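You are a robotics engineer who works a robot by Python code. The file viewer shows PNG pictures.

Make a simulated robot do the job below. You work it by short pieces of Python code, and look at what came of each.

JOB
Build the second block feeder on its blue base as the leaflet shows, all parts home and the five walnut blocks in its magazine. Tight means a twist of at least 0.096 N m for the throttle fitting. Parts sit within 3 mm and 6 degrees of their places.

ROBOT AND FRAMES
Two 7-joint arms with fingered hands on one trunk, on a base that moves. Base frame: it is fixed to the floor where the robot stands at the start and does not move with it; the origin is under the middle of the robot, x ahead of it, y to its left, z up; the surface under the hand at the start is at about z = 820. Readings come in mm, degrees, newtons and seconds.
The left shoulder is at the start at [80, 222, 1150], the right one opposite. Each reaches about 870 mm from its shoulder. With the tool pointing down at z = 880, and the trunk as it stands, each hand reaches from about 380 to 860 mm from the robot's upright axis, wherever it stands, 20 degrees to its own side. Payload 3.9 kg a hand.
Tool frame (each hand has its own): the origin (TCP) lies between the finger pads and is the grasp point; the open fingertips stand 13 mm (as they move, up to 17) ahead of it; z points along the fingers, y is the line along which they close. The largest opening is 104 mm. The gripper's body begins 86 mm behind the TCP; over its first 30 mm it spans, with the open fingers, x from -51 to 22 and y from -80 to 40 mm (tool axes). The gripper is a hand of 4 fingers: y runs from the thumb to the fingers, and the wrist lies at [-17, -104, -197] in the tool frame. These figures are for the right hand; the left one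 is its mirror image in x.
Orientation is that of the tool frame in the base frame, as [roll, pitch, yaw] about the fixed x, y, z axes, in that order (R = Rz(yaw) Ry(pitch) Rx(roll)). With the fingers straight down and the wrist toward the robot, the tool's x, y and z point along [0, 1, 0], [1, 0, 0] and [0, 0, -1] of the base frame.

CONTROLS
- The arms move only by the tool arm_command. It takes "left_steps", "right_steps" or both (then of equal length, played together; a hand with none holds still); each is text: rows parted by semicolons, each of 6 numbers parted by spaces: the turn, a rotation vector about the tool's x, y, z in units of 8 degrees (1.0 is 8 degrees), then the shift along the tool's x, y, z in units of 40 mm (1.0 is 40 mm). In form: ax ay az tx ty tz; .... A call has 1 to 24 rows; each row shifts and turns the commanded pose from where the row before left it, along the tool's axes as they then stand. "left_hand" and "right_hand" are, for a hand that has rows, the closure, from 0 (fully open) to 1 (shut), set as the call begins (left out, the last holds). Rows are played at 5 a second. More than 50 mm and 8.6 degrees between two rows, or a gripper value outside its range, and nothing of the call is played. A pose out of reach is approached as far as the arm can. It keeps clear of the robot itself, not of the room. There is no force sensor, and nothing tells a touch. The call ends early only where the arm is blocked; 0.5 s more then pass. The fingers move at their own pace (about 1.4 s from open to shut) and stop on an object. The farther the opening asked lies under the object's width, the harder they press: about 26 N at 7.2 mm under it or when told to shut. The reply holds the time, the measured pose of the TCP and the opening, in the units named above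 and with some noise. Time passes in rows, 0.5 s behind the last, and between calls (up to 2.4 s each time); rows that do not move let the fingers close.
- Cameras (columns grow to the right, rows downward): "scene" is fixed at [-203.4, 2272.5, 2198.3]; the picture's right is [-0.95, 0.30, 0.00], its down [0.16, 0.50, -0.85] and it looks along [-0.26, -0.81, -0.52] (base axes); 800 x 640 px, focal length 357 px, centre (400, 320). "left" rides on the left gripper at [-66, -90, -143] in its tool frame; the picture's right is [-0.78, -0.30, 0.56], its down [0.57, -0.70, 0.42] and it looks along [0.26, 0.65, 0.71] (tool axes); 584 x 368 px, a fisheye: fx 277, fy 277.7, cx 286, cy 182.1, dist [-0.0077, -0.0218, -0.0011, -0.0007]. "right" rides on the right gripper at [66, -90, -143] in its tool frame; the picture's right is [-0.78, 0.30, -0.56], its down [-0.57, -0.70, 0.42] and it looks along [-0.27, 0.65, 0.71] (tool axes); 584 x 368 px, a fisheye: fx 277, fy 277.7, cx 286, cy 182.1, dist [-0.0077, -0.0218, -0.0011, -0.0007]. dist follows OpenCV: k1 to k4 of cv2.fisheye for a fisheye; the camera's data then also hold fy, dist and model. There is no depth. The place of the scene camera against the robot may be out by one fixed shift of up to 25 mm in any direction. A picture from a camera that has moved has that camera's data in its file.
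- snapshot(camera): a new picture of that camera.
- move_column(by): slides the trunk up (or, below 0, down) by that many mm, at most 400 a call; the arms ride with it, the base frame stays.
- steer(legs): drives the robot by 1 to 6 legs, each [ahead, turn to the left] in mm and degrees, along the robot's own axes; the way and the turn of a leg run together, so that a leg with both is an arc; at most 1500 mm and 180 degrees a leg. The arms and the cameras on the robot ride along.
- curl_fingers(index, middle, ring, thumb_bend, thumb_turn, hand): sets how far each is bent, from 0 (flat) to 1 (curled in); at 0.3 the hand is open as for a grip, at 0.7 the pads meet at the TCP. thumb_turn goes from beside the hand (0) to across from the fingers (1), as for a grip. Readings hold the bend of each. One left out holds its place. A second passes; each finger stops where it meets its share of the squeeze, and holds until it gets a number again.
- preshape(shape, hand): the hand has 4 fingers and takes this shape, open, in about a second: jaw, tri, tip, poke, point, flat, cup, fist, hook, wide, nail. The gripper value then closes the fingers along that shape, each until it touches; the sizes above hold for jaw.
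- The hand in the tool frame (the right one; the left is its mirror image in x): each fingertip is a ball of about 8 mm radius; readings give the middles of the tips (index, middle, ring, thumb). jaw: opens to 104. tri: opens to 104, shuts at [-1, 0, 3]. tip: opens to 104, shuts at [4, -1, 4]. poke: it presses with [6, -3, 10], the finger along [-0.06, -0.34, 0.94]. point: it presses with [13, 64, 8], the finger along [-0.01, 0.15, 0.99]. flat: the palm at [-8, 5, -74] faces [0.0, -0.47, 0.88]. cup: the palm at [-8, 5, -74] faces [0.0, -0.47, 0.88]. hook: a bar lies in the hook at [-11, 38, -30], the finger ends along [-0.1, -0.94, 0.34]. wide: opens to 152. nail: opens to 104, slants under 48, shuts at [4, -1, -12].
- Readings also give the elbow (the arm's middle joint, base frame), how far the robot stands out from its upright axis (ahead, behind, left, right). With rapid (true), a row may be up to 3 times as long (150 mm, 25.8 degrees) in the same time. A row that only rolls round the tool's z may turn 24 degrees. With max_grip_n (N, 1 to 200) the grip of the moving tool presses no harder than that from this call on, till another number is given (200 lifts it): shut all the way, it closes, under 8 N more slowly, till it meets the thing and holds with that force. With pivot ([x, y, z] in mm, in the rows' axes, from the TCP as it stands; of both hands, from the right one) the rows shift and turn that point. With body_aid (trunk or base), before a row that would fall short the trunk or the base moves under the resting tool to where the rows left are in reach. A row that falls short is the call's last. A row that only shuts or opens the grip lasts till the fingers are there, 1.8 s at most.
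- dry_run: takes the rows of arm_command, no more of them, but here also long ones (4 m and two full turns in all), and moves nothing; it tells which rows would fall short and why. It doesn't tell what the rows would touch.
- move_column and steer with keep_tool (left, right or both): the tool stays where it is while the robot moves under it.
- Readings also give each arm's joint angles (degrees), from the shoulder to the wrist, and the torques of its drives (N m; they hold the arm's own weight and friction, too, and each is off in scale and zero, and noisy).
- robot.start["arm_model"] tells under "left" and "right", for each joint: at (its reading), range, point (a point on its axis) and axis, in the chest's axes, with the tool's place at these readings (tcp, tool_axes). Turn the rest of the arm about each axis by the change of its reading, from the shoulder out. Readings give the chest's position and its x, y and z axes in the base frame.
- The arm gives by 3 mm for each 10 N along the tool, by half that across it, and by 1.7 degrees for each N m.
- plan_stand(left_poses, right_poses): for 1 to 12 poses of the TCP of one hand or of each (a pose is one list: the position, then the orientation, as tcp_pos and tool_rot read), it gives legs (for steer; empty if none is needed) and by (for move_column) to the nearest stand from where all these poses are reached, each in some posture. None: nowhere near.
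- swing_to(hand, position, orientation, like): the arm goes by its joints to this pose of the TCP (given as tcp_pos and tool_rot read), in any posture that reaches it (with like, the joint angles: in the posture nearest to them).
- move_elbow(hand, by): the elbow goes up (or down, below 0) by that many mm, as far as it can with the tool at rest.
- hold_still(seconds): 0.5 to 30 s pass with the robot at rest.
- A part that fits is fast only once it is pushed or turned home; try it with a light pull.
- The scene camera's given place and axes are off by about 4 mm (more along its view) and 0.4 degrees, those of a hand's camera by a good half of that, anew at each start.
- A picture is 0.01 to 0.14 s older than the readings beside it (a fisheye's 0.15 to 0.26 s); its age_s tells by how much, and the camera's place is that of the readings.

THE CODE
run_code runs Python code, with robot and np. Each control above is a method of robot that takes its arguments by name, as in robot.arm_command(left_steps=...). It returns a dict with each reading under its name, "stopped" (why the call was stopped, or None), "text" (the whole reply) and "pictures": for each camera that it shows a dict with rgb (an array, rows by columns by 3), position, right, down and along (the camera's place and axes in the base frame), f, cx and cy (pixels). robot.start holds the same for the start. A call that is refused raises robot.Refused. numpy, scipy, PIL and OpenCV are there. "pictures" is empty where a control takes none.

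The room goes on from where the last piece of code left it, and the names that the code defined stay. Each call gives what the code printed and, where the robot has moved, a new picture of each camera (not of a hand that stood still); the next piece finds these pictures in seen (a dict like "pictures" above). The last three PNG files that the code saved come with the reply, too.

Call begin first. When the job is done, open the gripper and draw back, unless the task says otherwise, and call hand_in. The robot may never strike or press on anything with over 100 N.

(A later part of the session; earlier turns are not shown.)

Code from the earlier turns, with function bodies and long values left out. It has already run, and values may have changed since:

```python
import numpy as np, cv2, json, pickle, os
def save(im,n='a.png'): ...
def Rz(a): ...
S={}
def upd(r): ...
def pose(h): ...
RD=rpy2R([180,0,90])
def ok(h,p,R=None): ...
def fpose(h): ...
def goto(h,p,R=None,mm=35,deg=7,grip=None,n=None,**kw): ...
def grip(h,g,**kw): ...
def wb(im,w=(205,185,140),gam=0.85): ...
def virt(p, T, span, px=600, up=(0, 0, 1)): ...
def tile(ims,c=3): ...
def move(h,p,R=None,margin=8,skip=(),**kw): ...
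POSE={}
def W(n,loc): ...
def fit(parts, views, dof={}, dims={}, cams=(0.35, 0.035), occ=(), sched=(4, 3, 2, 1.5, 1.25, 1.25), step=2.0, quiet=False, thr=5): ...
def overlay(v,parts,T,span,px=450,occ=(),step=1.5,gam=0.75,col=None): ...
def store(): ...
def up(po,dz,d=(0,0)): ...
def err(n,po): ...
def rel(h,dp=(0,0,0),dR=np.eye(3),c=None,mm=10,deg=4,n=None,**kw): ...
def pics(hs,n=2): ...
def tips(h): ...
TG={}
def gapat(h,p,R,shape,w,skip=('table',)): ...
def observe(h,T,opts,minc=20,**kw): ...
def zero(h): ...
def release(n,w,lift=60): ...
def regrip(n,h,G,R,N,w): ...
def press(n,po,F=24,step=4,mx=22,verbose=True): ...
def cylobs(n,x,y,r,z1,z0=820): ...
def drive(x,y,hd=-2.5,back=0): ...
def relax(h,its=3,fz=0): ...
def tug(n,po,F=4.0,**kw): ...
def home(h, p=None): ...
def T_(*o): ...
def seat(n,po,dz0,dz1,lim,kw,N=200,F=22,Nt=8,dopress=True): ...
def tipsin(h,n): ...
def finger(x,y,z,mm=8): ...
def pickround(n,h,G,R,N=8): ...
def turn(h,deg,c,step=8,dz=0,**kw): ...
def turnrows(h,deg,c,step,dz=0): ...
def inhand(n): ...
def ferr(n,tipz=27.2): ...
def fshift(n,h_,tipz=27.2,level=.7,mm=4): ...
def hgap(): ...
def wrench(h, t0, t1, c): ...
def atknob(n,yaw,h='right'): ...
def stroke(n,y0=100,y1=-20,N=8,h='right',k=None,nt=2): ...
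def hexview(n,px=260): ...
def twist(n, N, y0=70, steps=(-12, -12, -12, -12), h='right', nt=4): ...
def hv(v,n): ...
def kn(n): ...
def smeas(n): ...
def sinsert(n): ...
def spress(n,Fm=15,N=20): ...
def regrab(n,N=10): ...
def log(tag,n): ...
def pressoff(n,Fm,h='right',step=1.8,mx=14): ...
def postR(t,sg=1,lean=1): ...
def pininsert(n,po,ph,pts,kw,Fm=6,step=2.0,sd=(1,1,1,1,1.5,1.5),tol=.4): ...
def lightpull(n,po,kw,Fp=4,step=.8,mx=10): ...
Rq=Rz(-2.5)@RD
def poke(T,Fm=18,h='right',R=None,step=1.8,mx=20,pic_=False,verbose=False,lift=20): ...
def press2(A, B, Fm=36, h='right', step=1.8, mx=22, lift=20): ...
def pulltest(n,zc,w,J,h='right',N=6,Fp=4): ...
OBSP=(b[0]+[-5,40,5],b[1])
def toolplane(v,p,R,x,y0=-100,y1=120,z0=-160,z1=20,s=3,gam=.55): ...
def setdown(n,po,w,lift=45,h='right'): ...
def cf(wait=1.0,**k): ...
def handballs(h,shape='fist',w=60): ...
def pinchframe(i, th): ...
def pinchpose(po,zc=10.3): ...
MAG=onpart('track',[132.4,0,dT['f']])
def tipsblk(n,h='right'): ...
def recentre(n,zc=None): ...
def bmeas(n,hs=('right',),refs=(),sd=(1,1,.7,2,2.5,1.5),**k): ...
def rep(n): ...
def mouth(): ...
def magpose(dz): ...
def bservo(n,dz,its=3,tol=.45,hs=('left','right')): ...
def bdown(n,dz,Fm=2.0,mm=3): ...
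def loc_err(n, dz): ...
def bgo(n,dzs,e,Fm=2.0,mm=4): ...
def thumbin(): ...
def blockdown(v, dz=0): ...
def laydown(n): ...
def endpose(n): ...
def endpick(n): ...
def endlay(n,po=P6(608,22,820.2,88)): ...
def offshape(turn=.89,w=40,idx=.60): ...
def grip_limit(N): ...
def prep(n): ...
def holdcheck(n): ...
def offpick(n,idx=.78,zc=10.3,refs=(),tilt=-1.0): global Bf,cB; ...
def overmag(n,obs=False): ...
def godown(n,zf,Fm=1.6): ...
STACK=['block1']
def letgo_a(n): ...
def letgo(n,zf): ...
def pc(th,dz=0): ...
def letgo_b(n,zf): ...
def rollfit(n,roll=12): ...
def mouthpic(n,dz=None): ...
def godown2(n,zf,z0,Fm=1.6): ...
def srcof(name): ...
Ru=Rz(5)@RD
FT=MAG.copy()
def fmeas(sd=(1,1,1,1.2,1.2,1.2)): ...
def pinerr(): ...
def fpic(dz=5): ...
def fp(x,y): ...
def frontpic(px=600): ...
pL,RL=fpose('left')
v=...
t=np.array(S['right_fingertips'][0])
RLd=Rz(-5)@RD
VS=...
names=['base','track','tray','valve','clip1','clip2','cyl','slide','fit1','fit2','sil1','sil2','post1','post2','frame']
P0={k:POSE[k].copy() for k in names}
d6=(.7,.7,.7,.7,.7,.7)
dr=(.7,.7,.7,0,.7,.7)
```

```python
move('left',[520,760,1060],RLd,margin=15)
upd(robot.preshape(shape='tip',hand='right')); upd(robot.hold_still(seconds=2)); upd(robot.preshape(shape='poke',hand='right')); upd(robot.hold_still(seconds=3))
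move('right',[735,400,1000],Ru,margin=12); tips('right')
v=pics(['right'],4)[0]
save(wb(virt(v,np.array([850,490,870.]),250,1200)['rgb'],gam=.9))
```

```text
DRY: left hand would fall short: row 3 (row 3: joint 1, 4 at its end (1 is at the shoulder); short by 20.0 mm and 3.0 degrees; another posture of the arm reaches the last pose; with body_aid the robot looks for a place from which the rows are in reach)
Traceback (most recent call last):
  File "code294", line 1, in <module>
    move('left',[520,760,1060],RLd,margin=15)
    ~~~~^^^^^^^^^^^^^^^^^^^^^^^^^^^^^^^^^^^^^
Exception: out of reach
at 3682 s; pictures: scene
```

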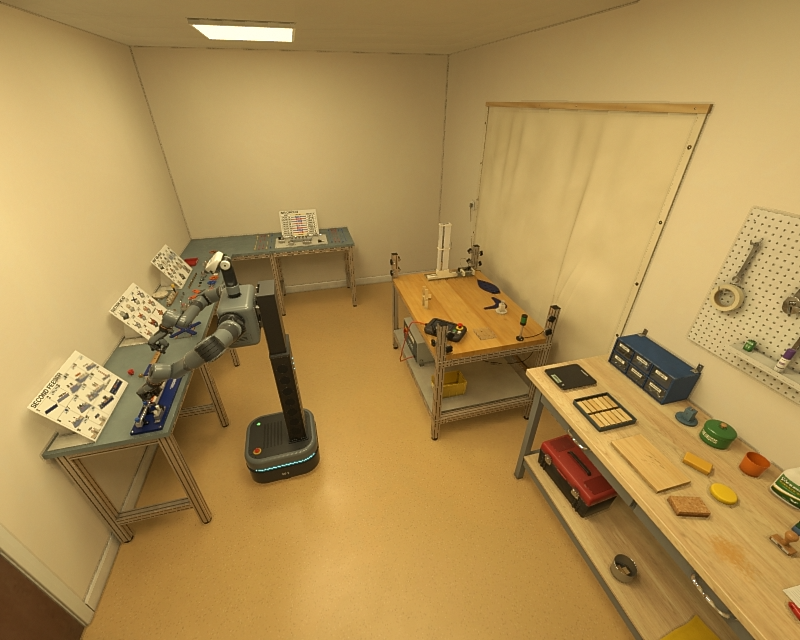

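```python
move('left',[600,770,1010],RLd,margin=15)
upd(robot.preshape(shape='tip',hand='right')); upd(robot.hold_still(seconds=2)); upd(robot.preshape(shape='poke',hand='right')); upd(robot.hold_still(seconds=3))
move('right',[735,400,1010],Ru,margin=12); tips('right')
v=pics(['right'],4)[0]
save(wb(virt(v,np.array([850,490,870.]),250,1200)['rgb'],gam=.9))
```

```text
right w 0.0 [[6.7, 1.1, 2.8], [-10.6, -2.7, -45.8], [-29.6, -6.8, -53.9], [7.5, -3.7, -40.5]] [0.71, 0.93, 0.95, 1.0, 1.0]
at 3693 s; pictures: scene, right, left, a.png
```

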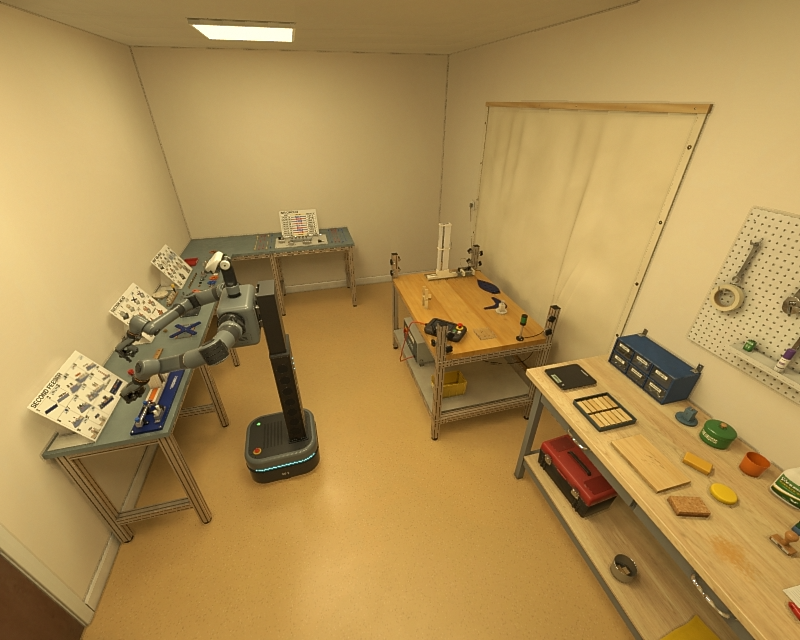

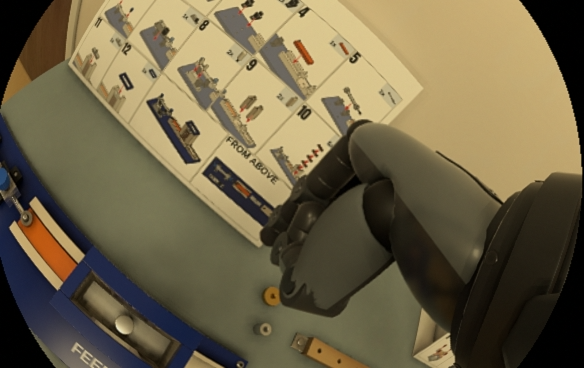

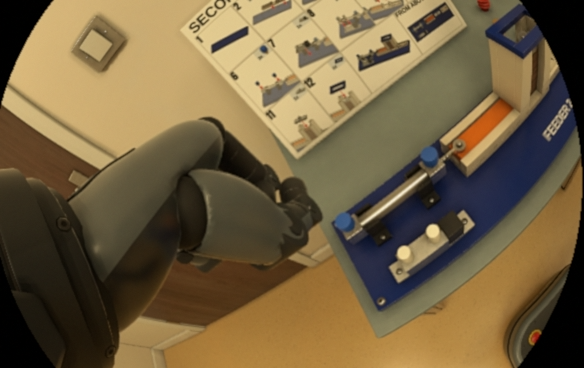

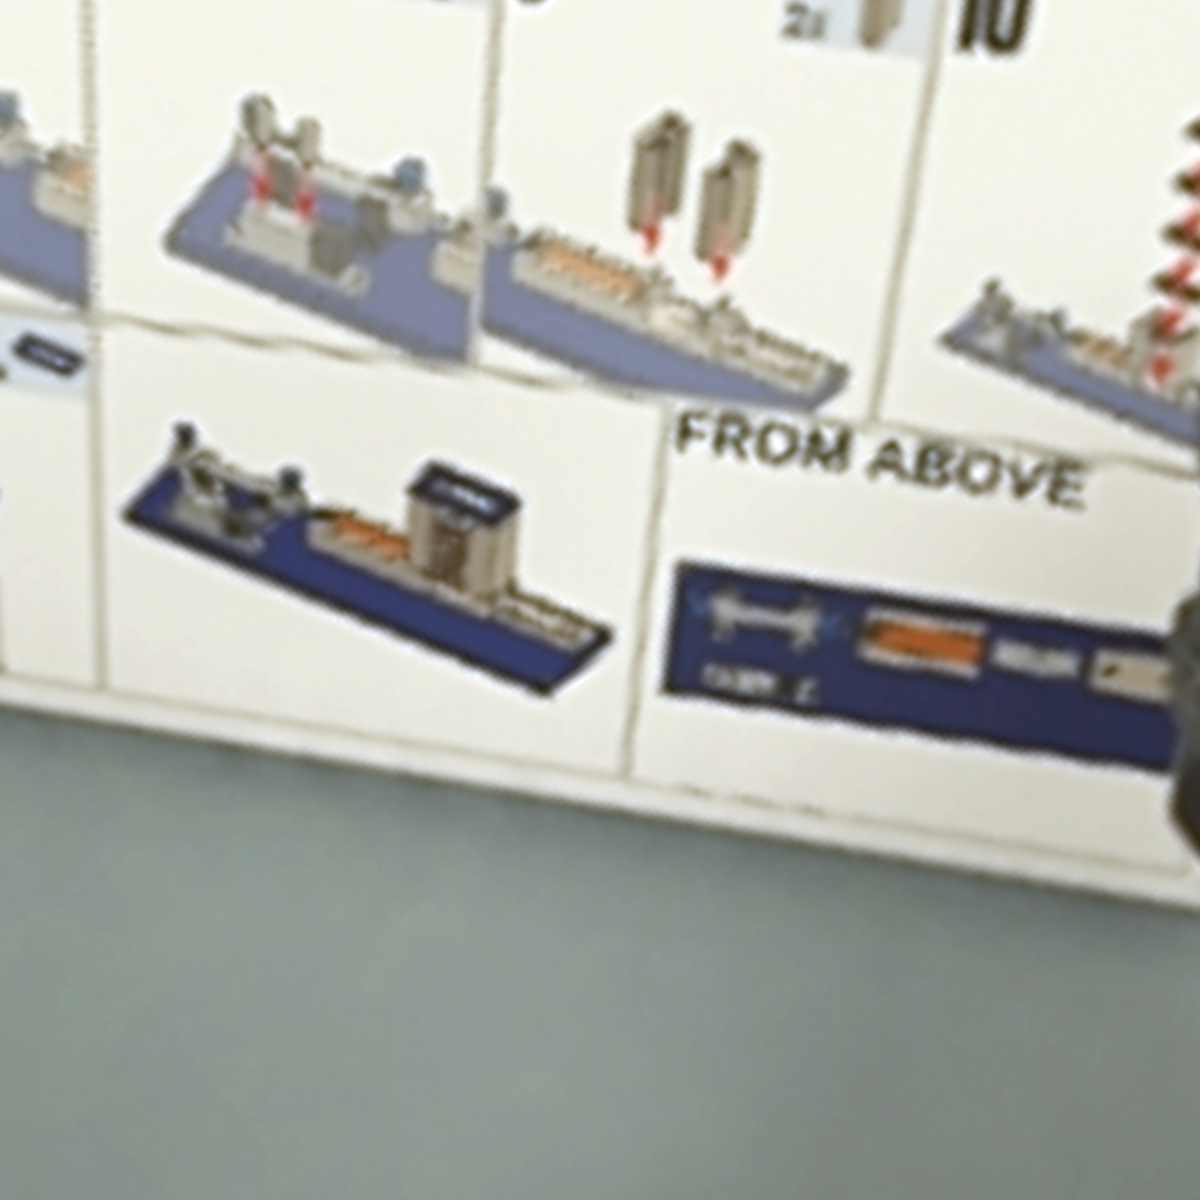

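```python
move('right',MAG[:3]+[0,0,160],Rq,margin=8); tips('right')
for x in (42,-42): poke(fp(x,0),22,R=Rq,lift=25)
move('right',MAG[:3]+[-45,-70,160],Ru,margin=8); VS=pics(['right'],3)
move('right',MAG[:3]+[10,-90,170],Ru,margin=8); VS+=pics(['right'],3)
move('left',OBSP[0]+[-30,140,170],OBSP[1],margin=15); move('left',OBSP[0]+[-12,40,100],OBSP[1],margin=15); move('left',OBSP[0]+[-12,0,35],OBSP[1],mm=20); VS+=pics(['left'],4)
POSE['post1']=up(TG['postL'],.5); POSE['post2']=up(TG['postR'],.5); dd=(.4,.4,.1,.7,.5,.5)
fit(['frame','post1','post2','track','base','tray']+STACK,VS,dof={'post1':dd,'post2':dd,'frame':(1,1,.5,.7,.7,.7),'weight':(.7,.5,.5,.5,.5,.5),'tray':d6},step=1.2,thr=3,quiet=True,sched=(3,2,1.5,1.25,1.25))
print(err('post1',TG['postL']),err('post2',TG['postR']),err('frame',FT),err('weight',up(MAG,75)),err('tray',TG['tray']))
save(tile([wb(virt(VS[2],up(MAG,55)[:3],160,750)['rgb'],gam=.65),overlay(VS[0],['frame','post1','post2','track','tray','slide'],up(MAG,30)[:3],260,750,gam=.65)],2)); store()
```

```text
right w 0.0 [[6.7, 1.1, 2.8], [-10.6, -2.7, -45.8], [-29.6, -6.8, -53.9], [7.5, -3.7, -40.5]] [0.71, 0.93, 0.95, 1.0, 1.0]
poke 18.0 [-0.2  -3.34 24.56] [-2.05 -0.38  7.8 ] 
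poke 18.0 [ 7.07 -0.72 22.99] [-0.09 -0.44 10.26] 
[ 0.16 -0.28  0.63 -0.33 -0.34  0.41] [ 0.49 -0.02  0.58  0.54  0.03 -0.86] [-1.02 -0.03  0.95  0.81 -0.13 -0.04] [ 0.18 -0.61 -0.14  0.37 -0.33  0.62] [-0.12 -0.25 -0.22  0.06  0.08  0.01]
at 3728 s; pictures: scene, right, left, a.png
```

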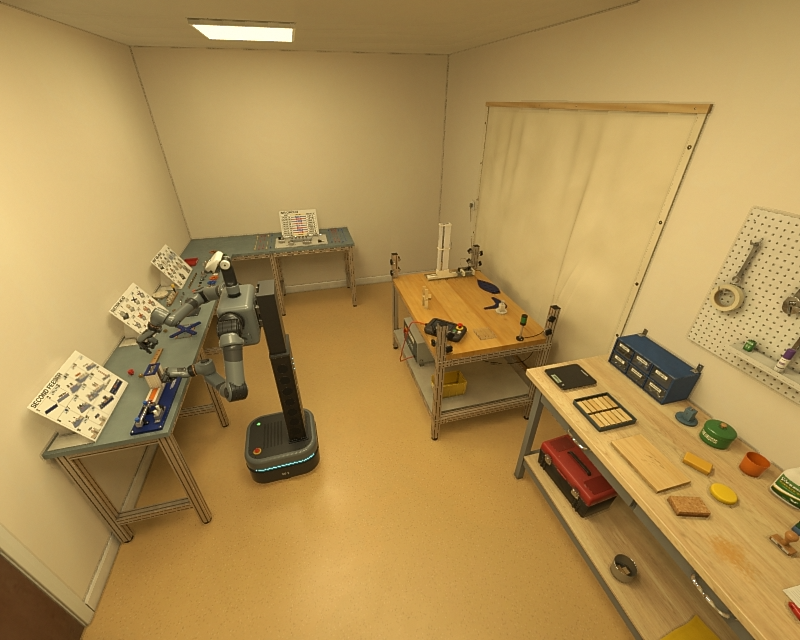

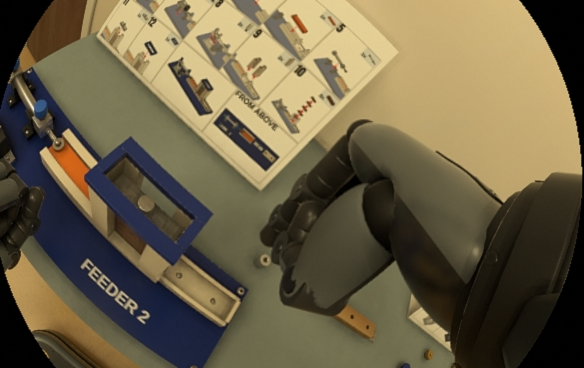

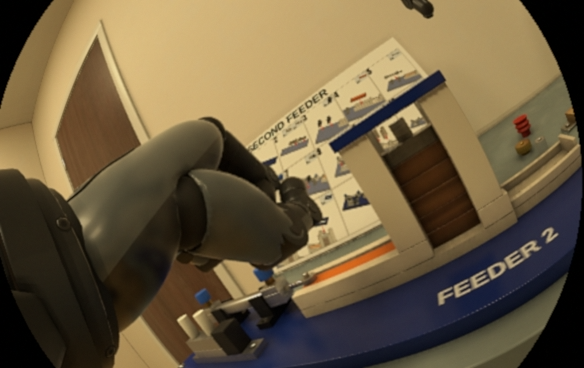

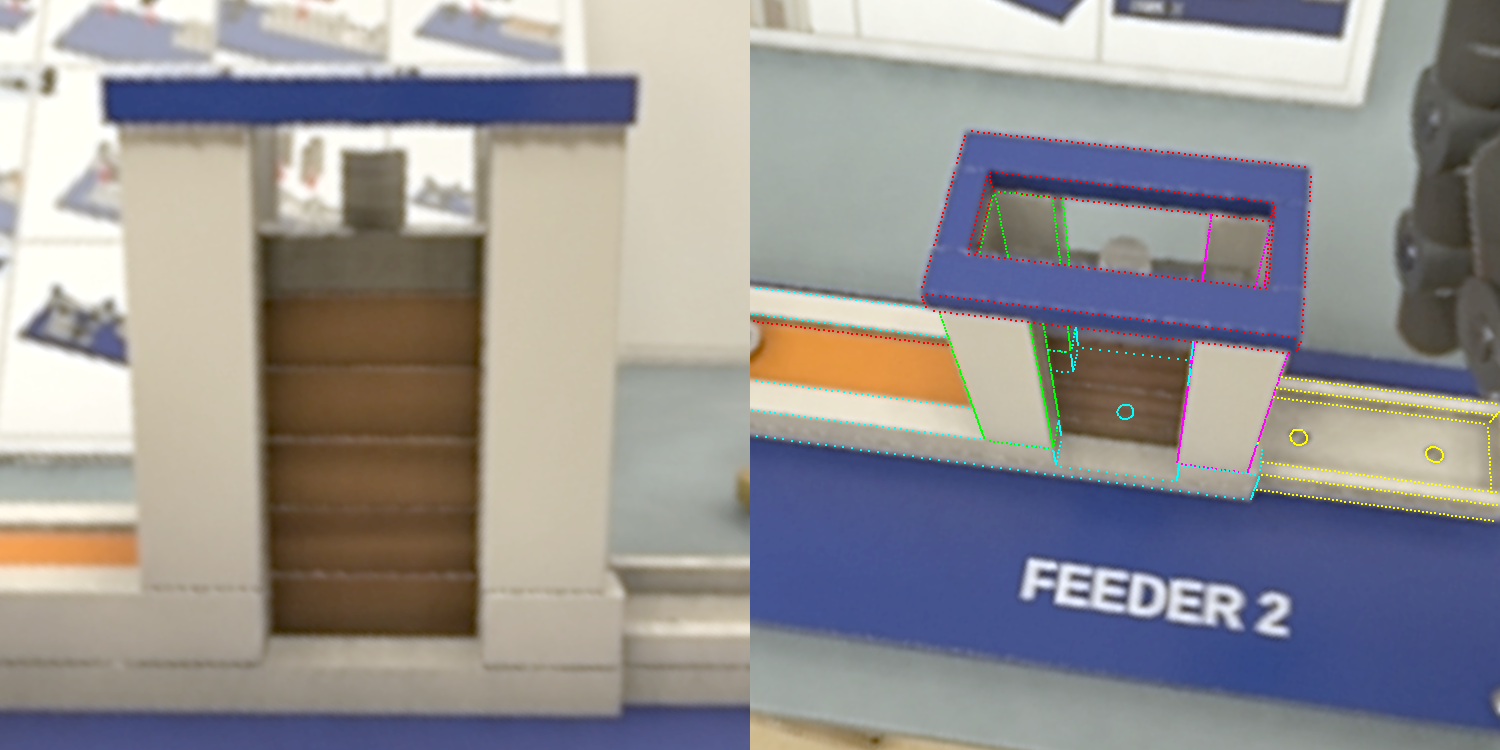

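```python
move('left',OBSP[0]+[-20,60,140],OBSP[1])
move('right',[620,280,1010],Ru,margin=15)
T=W('track',[172,0,0]); T[2]=MAG[2]+8
r=observe('right',T,[(230,-100,25),(250,-105,28),(260,-110,32),(280,-112,35)],minc=25); print(r)
v=pics(['right'],4)[0]
fit(['track','tray','base','post2','post1','frame'],[v],step=1.2,thr=3,quiet=True,occ=tuple(STACK))
save(tile([overlay(v,['block1','post2','track'],T,70,700,gam=.5),wb(virt(v,T,70,700)['rgb'],gam=.5)],2)); print(v['position'])
```

```text
observer at 230 -100 25 [64.2, 52.5, -105.3, 74.3, 39.9, 49.9, 39.7]
True
[601.56 206.48 950.67]
at 3733 s; pictures: scene, right, left, a.png
```

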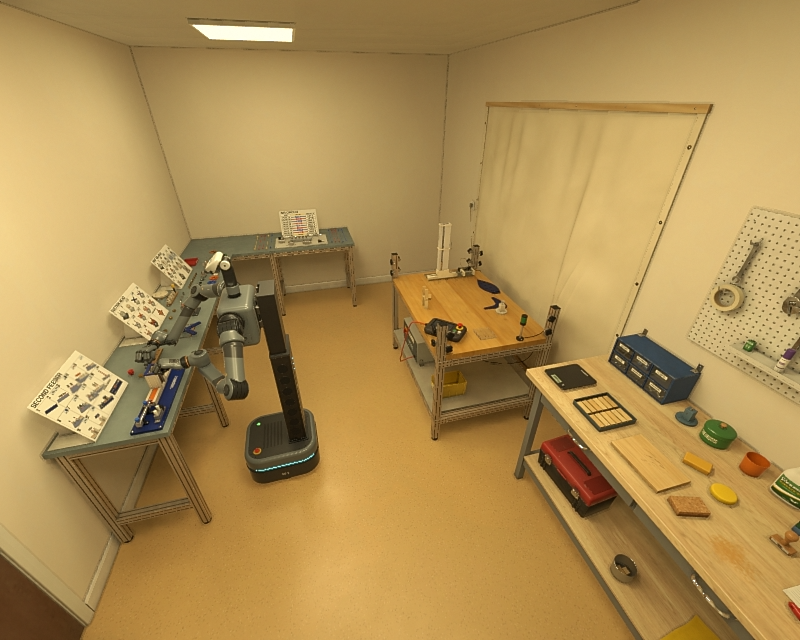

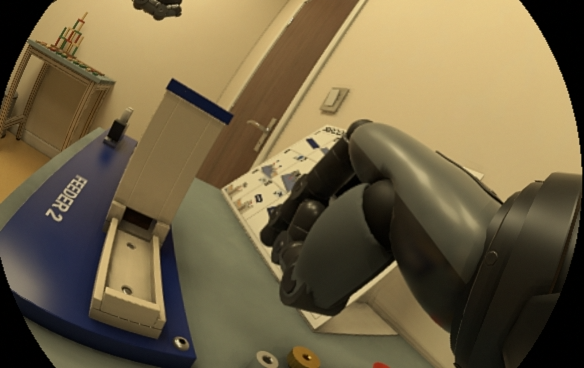

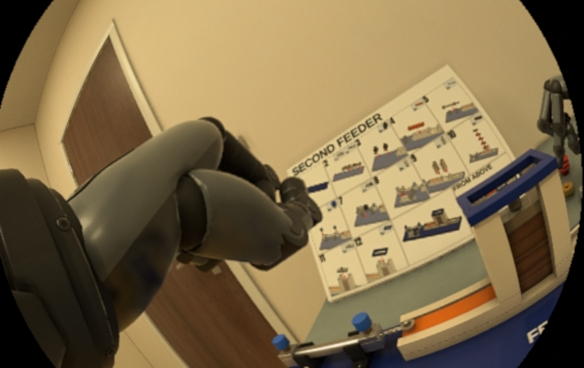

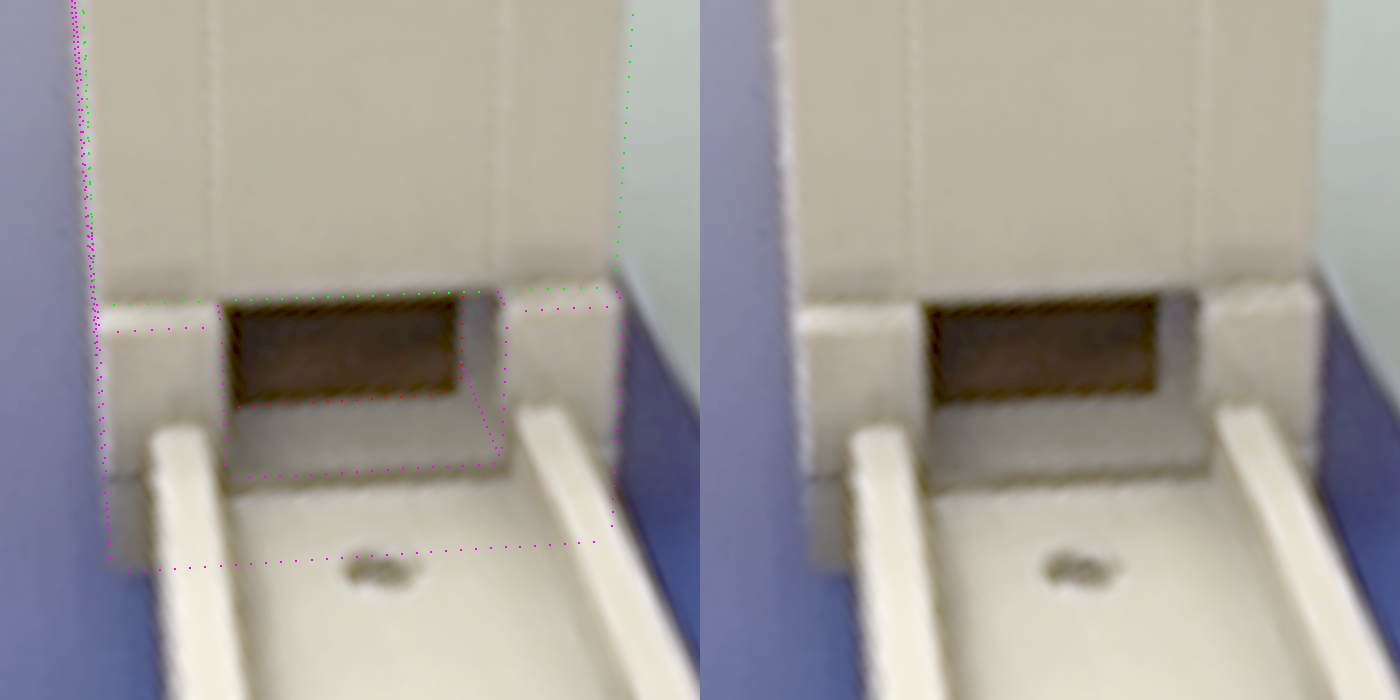

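```python
p,R=pose('right'); move('right',p+[-20,-60,110],R,margin=15)
move('right',[600,200,1040],Rz(5)@RD,margin=20)
move('left',OBSP[0]+[-30,140,170],OBSP[1],margin=15); move('left',[600,740,1030],RLd,margin=20)
for h in ('left','right'):
    upd(robot.preshape(shape='jaw',hand=h)); grip(h,0.0,max_grip_n=200)
upd(robot.hold_still(seconds=2)); tips('left'); tips('right'); VF=pics(['left','right'],3)
r=robot.steer(legs=[[-180,0]]); upd(r); print(r['stopped']); upd(robot.hold_still(seconds=2))
save(tile([wb(virt(VF[0],np.array([625,600,870.]),420,750)['rgb'],gam=.7),wb(virt(VF[1],np.array([720,280,840.]),380,750)['rgb'],gam=.7)],2))
```

```text
DRY: left hand would fall short: row 2 (row 2: joint 4 at its end (1 is at the shoulder); short by 8.0 mm and 6.0 degrees; another posture of the arm reaches the last pose; with body_aid the robot looks for a place from which the rows are in reach)
Traceback (most recent call last):
  File "code299", line 3, in <module>
    move('left',OBSP[0]+[-30,140,170],OBSP[1],margin=15); move('left',[600,740,1030],RLd,margin=20)
                                                          ~~~~^^^^^^^^^^^^^^^^^^^^^^^^^^^^^^^^^^^^^
Exception: out of reach
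at 3739 s; pictures: scene, right, left
```

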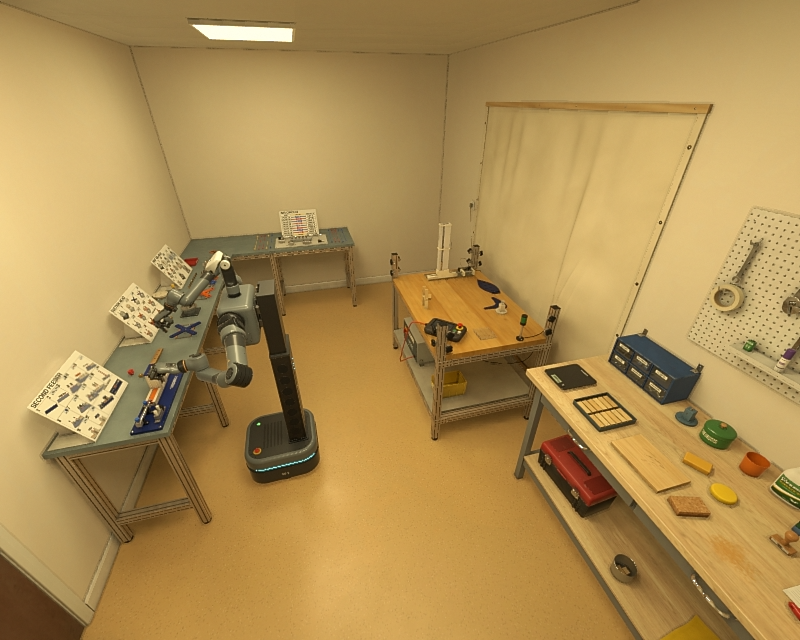

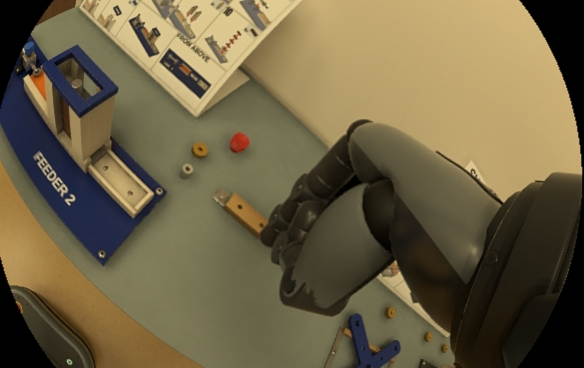

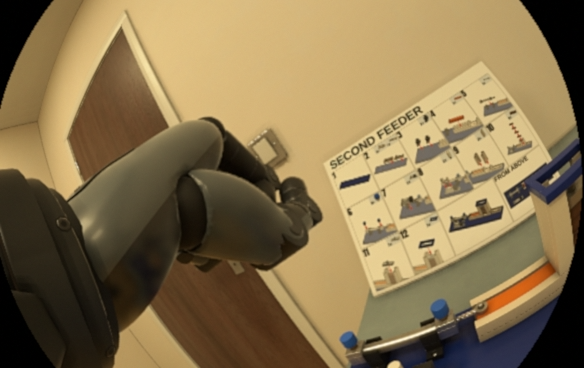

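```python
for h in ('left','right'): print(gapat(h,*fpose(h),'jaw',104))
for h in ('left','right'):
    upd(robot.preshape(shape='jaw',hand=h)); grip(h,0.0,max_grip_n=200)
upd(robot.hold_still(seconds=2)); tips('left'); tips('right')
r=robot.steer(legs=[[-160,0]]); upd(r); print(r['stopped']); upd(robot.hold_still(seconds=3))
VF=pics(['left','right'],3)
save(tile([wb(virt(VF[0],np.array([625,570,880.]),520,800)['rgb'],gam=.7),wb(virt(VF[1],np.array([660,470,870.]),560,800)['rgb'],gam=.7)],2))
```

```text
(119.0, 'sil1#0')
(193.9, 'frame#1')
left w 95.5 [[-12.3, 56.8, 3.5], [10.8, 60.9, 3.5], [35.2, 60.3, 1.0], [0.2, -59.5, 0.9]] [0.31, 0.3, 0.3, 0.36, 0.97]
right w 97.3 [[12.2, 58.9, 3.2], [-11.3, 60.5, 4.7], [-34.9, 59.1, -1.2], [-0.1, -59.9, 0.8]] [0.3, 0.3, 0.3, 0.35, 0.98]
None
at 3751 s; pictures: scene, right, left, a.png
```

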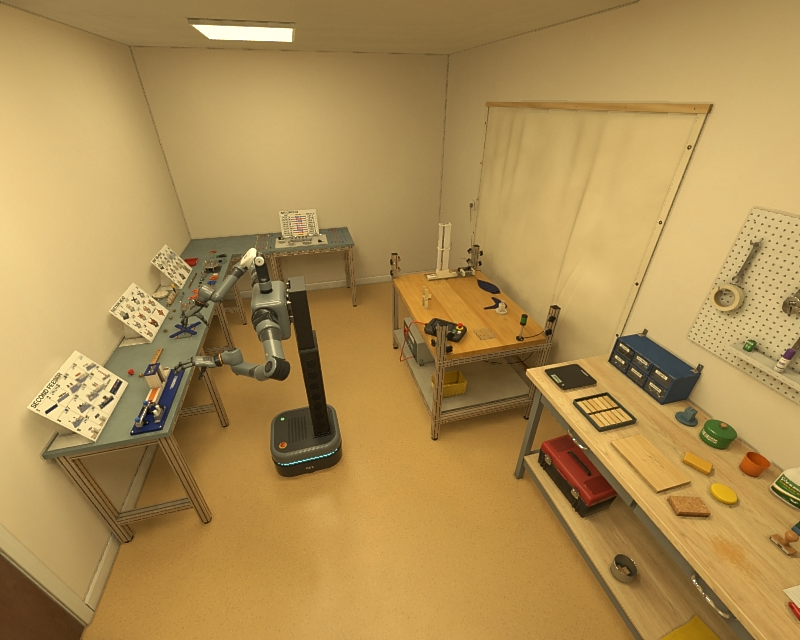

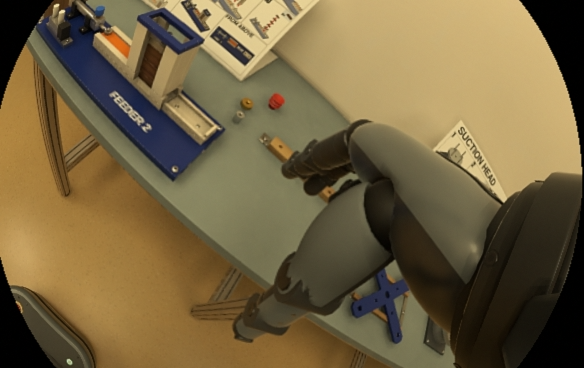

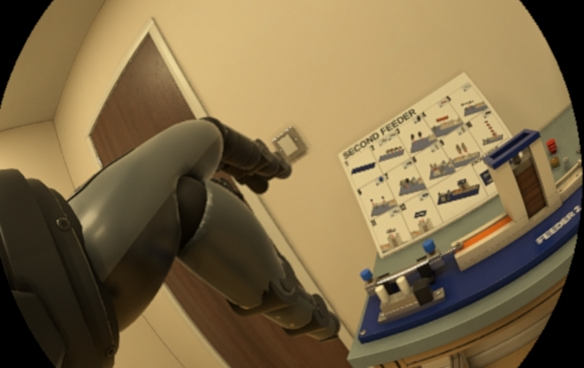

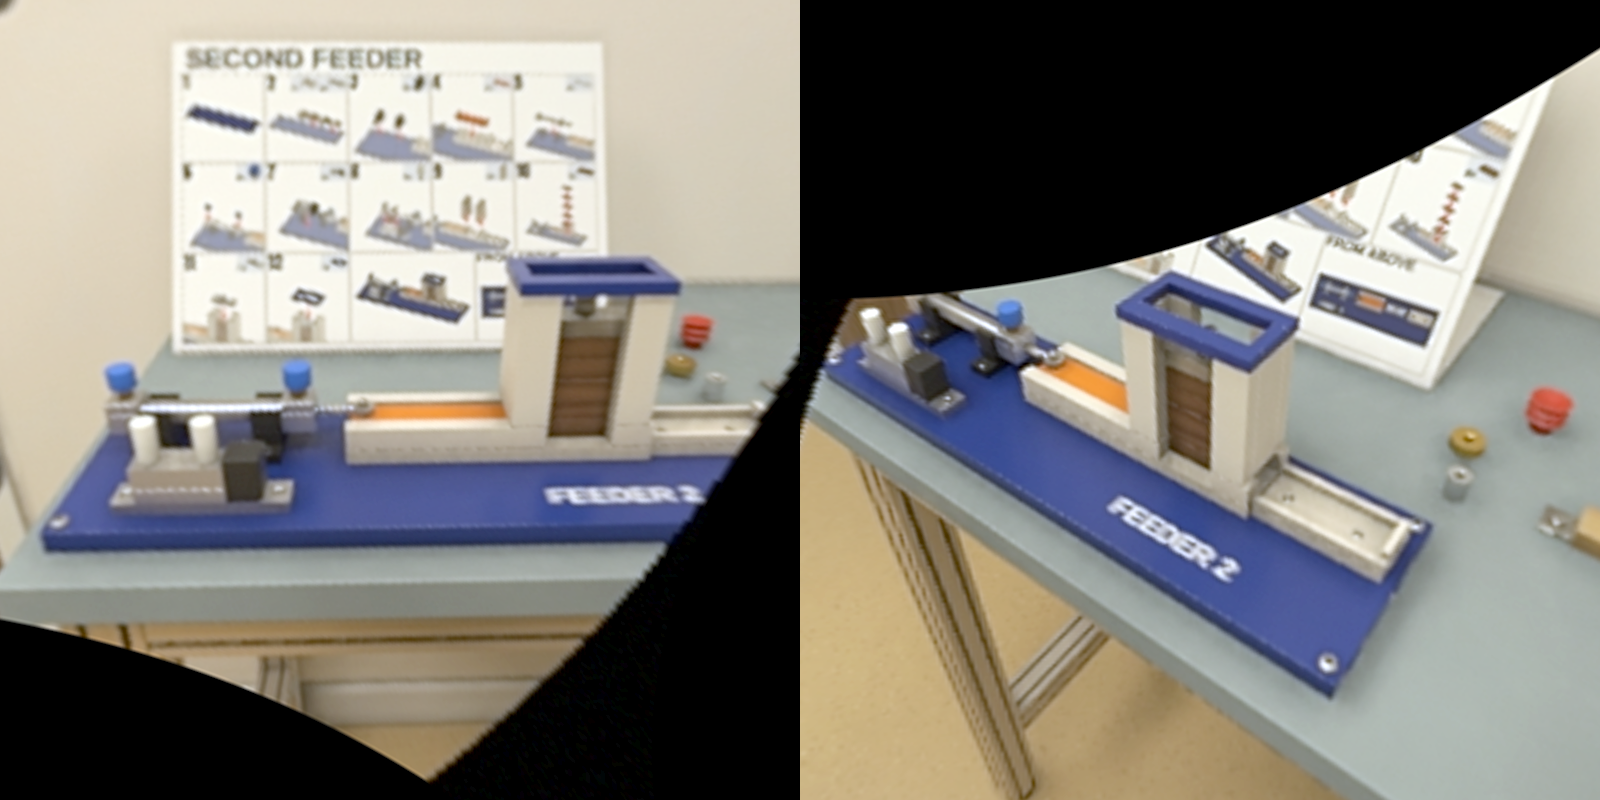

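Request:
hand_in()

```text
Handed in.
```

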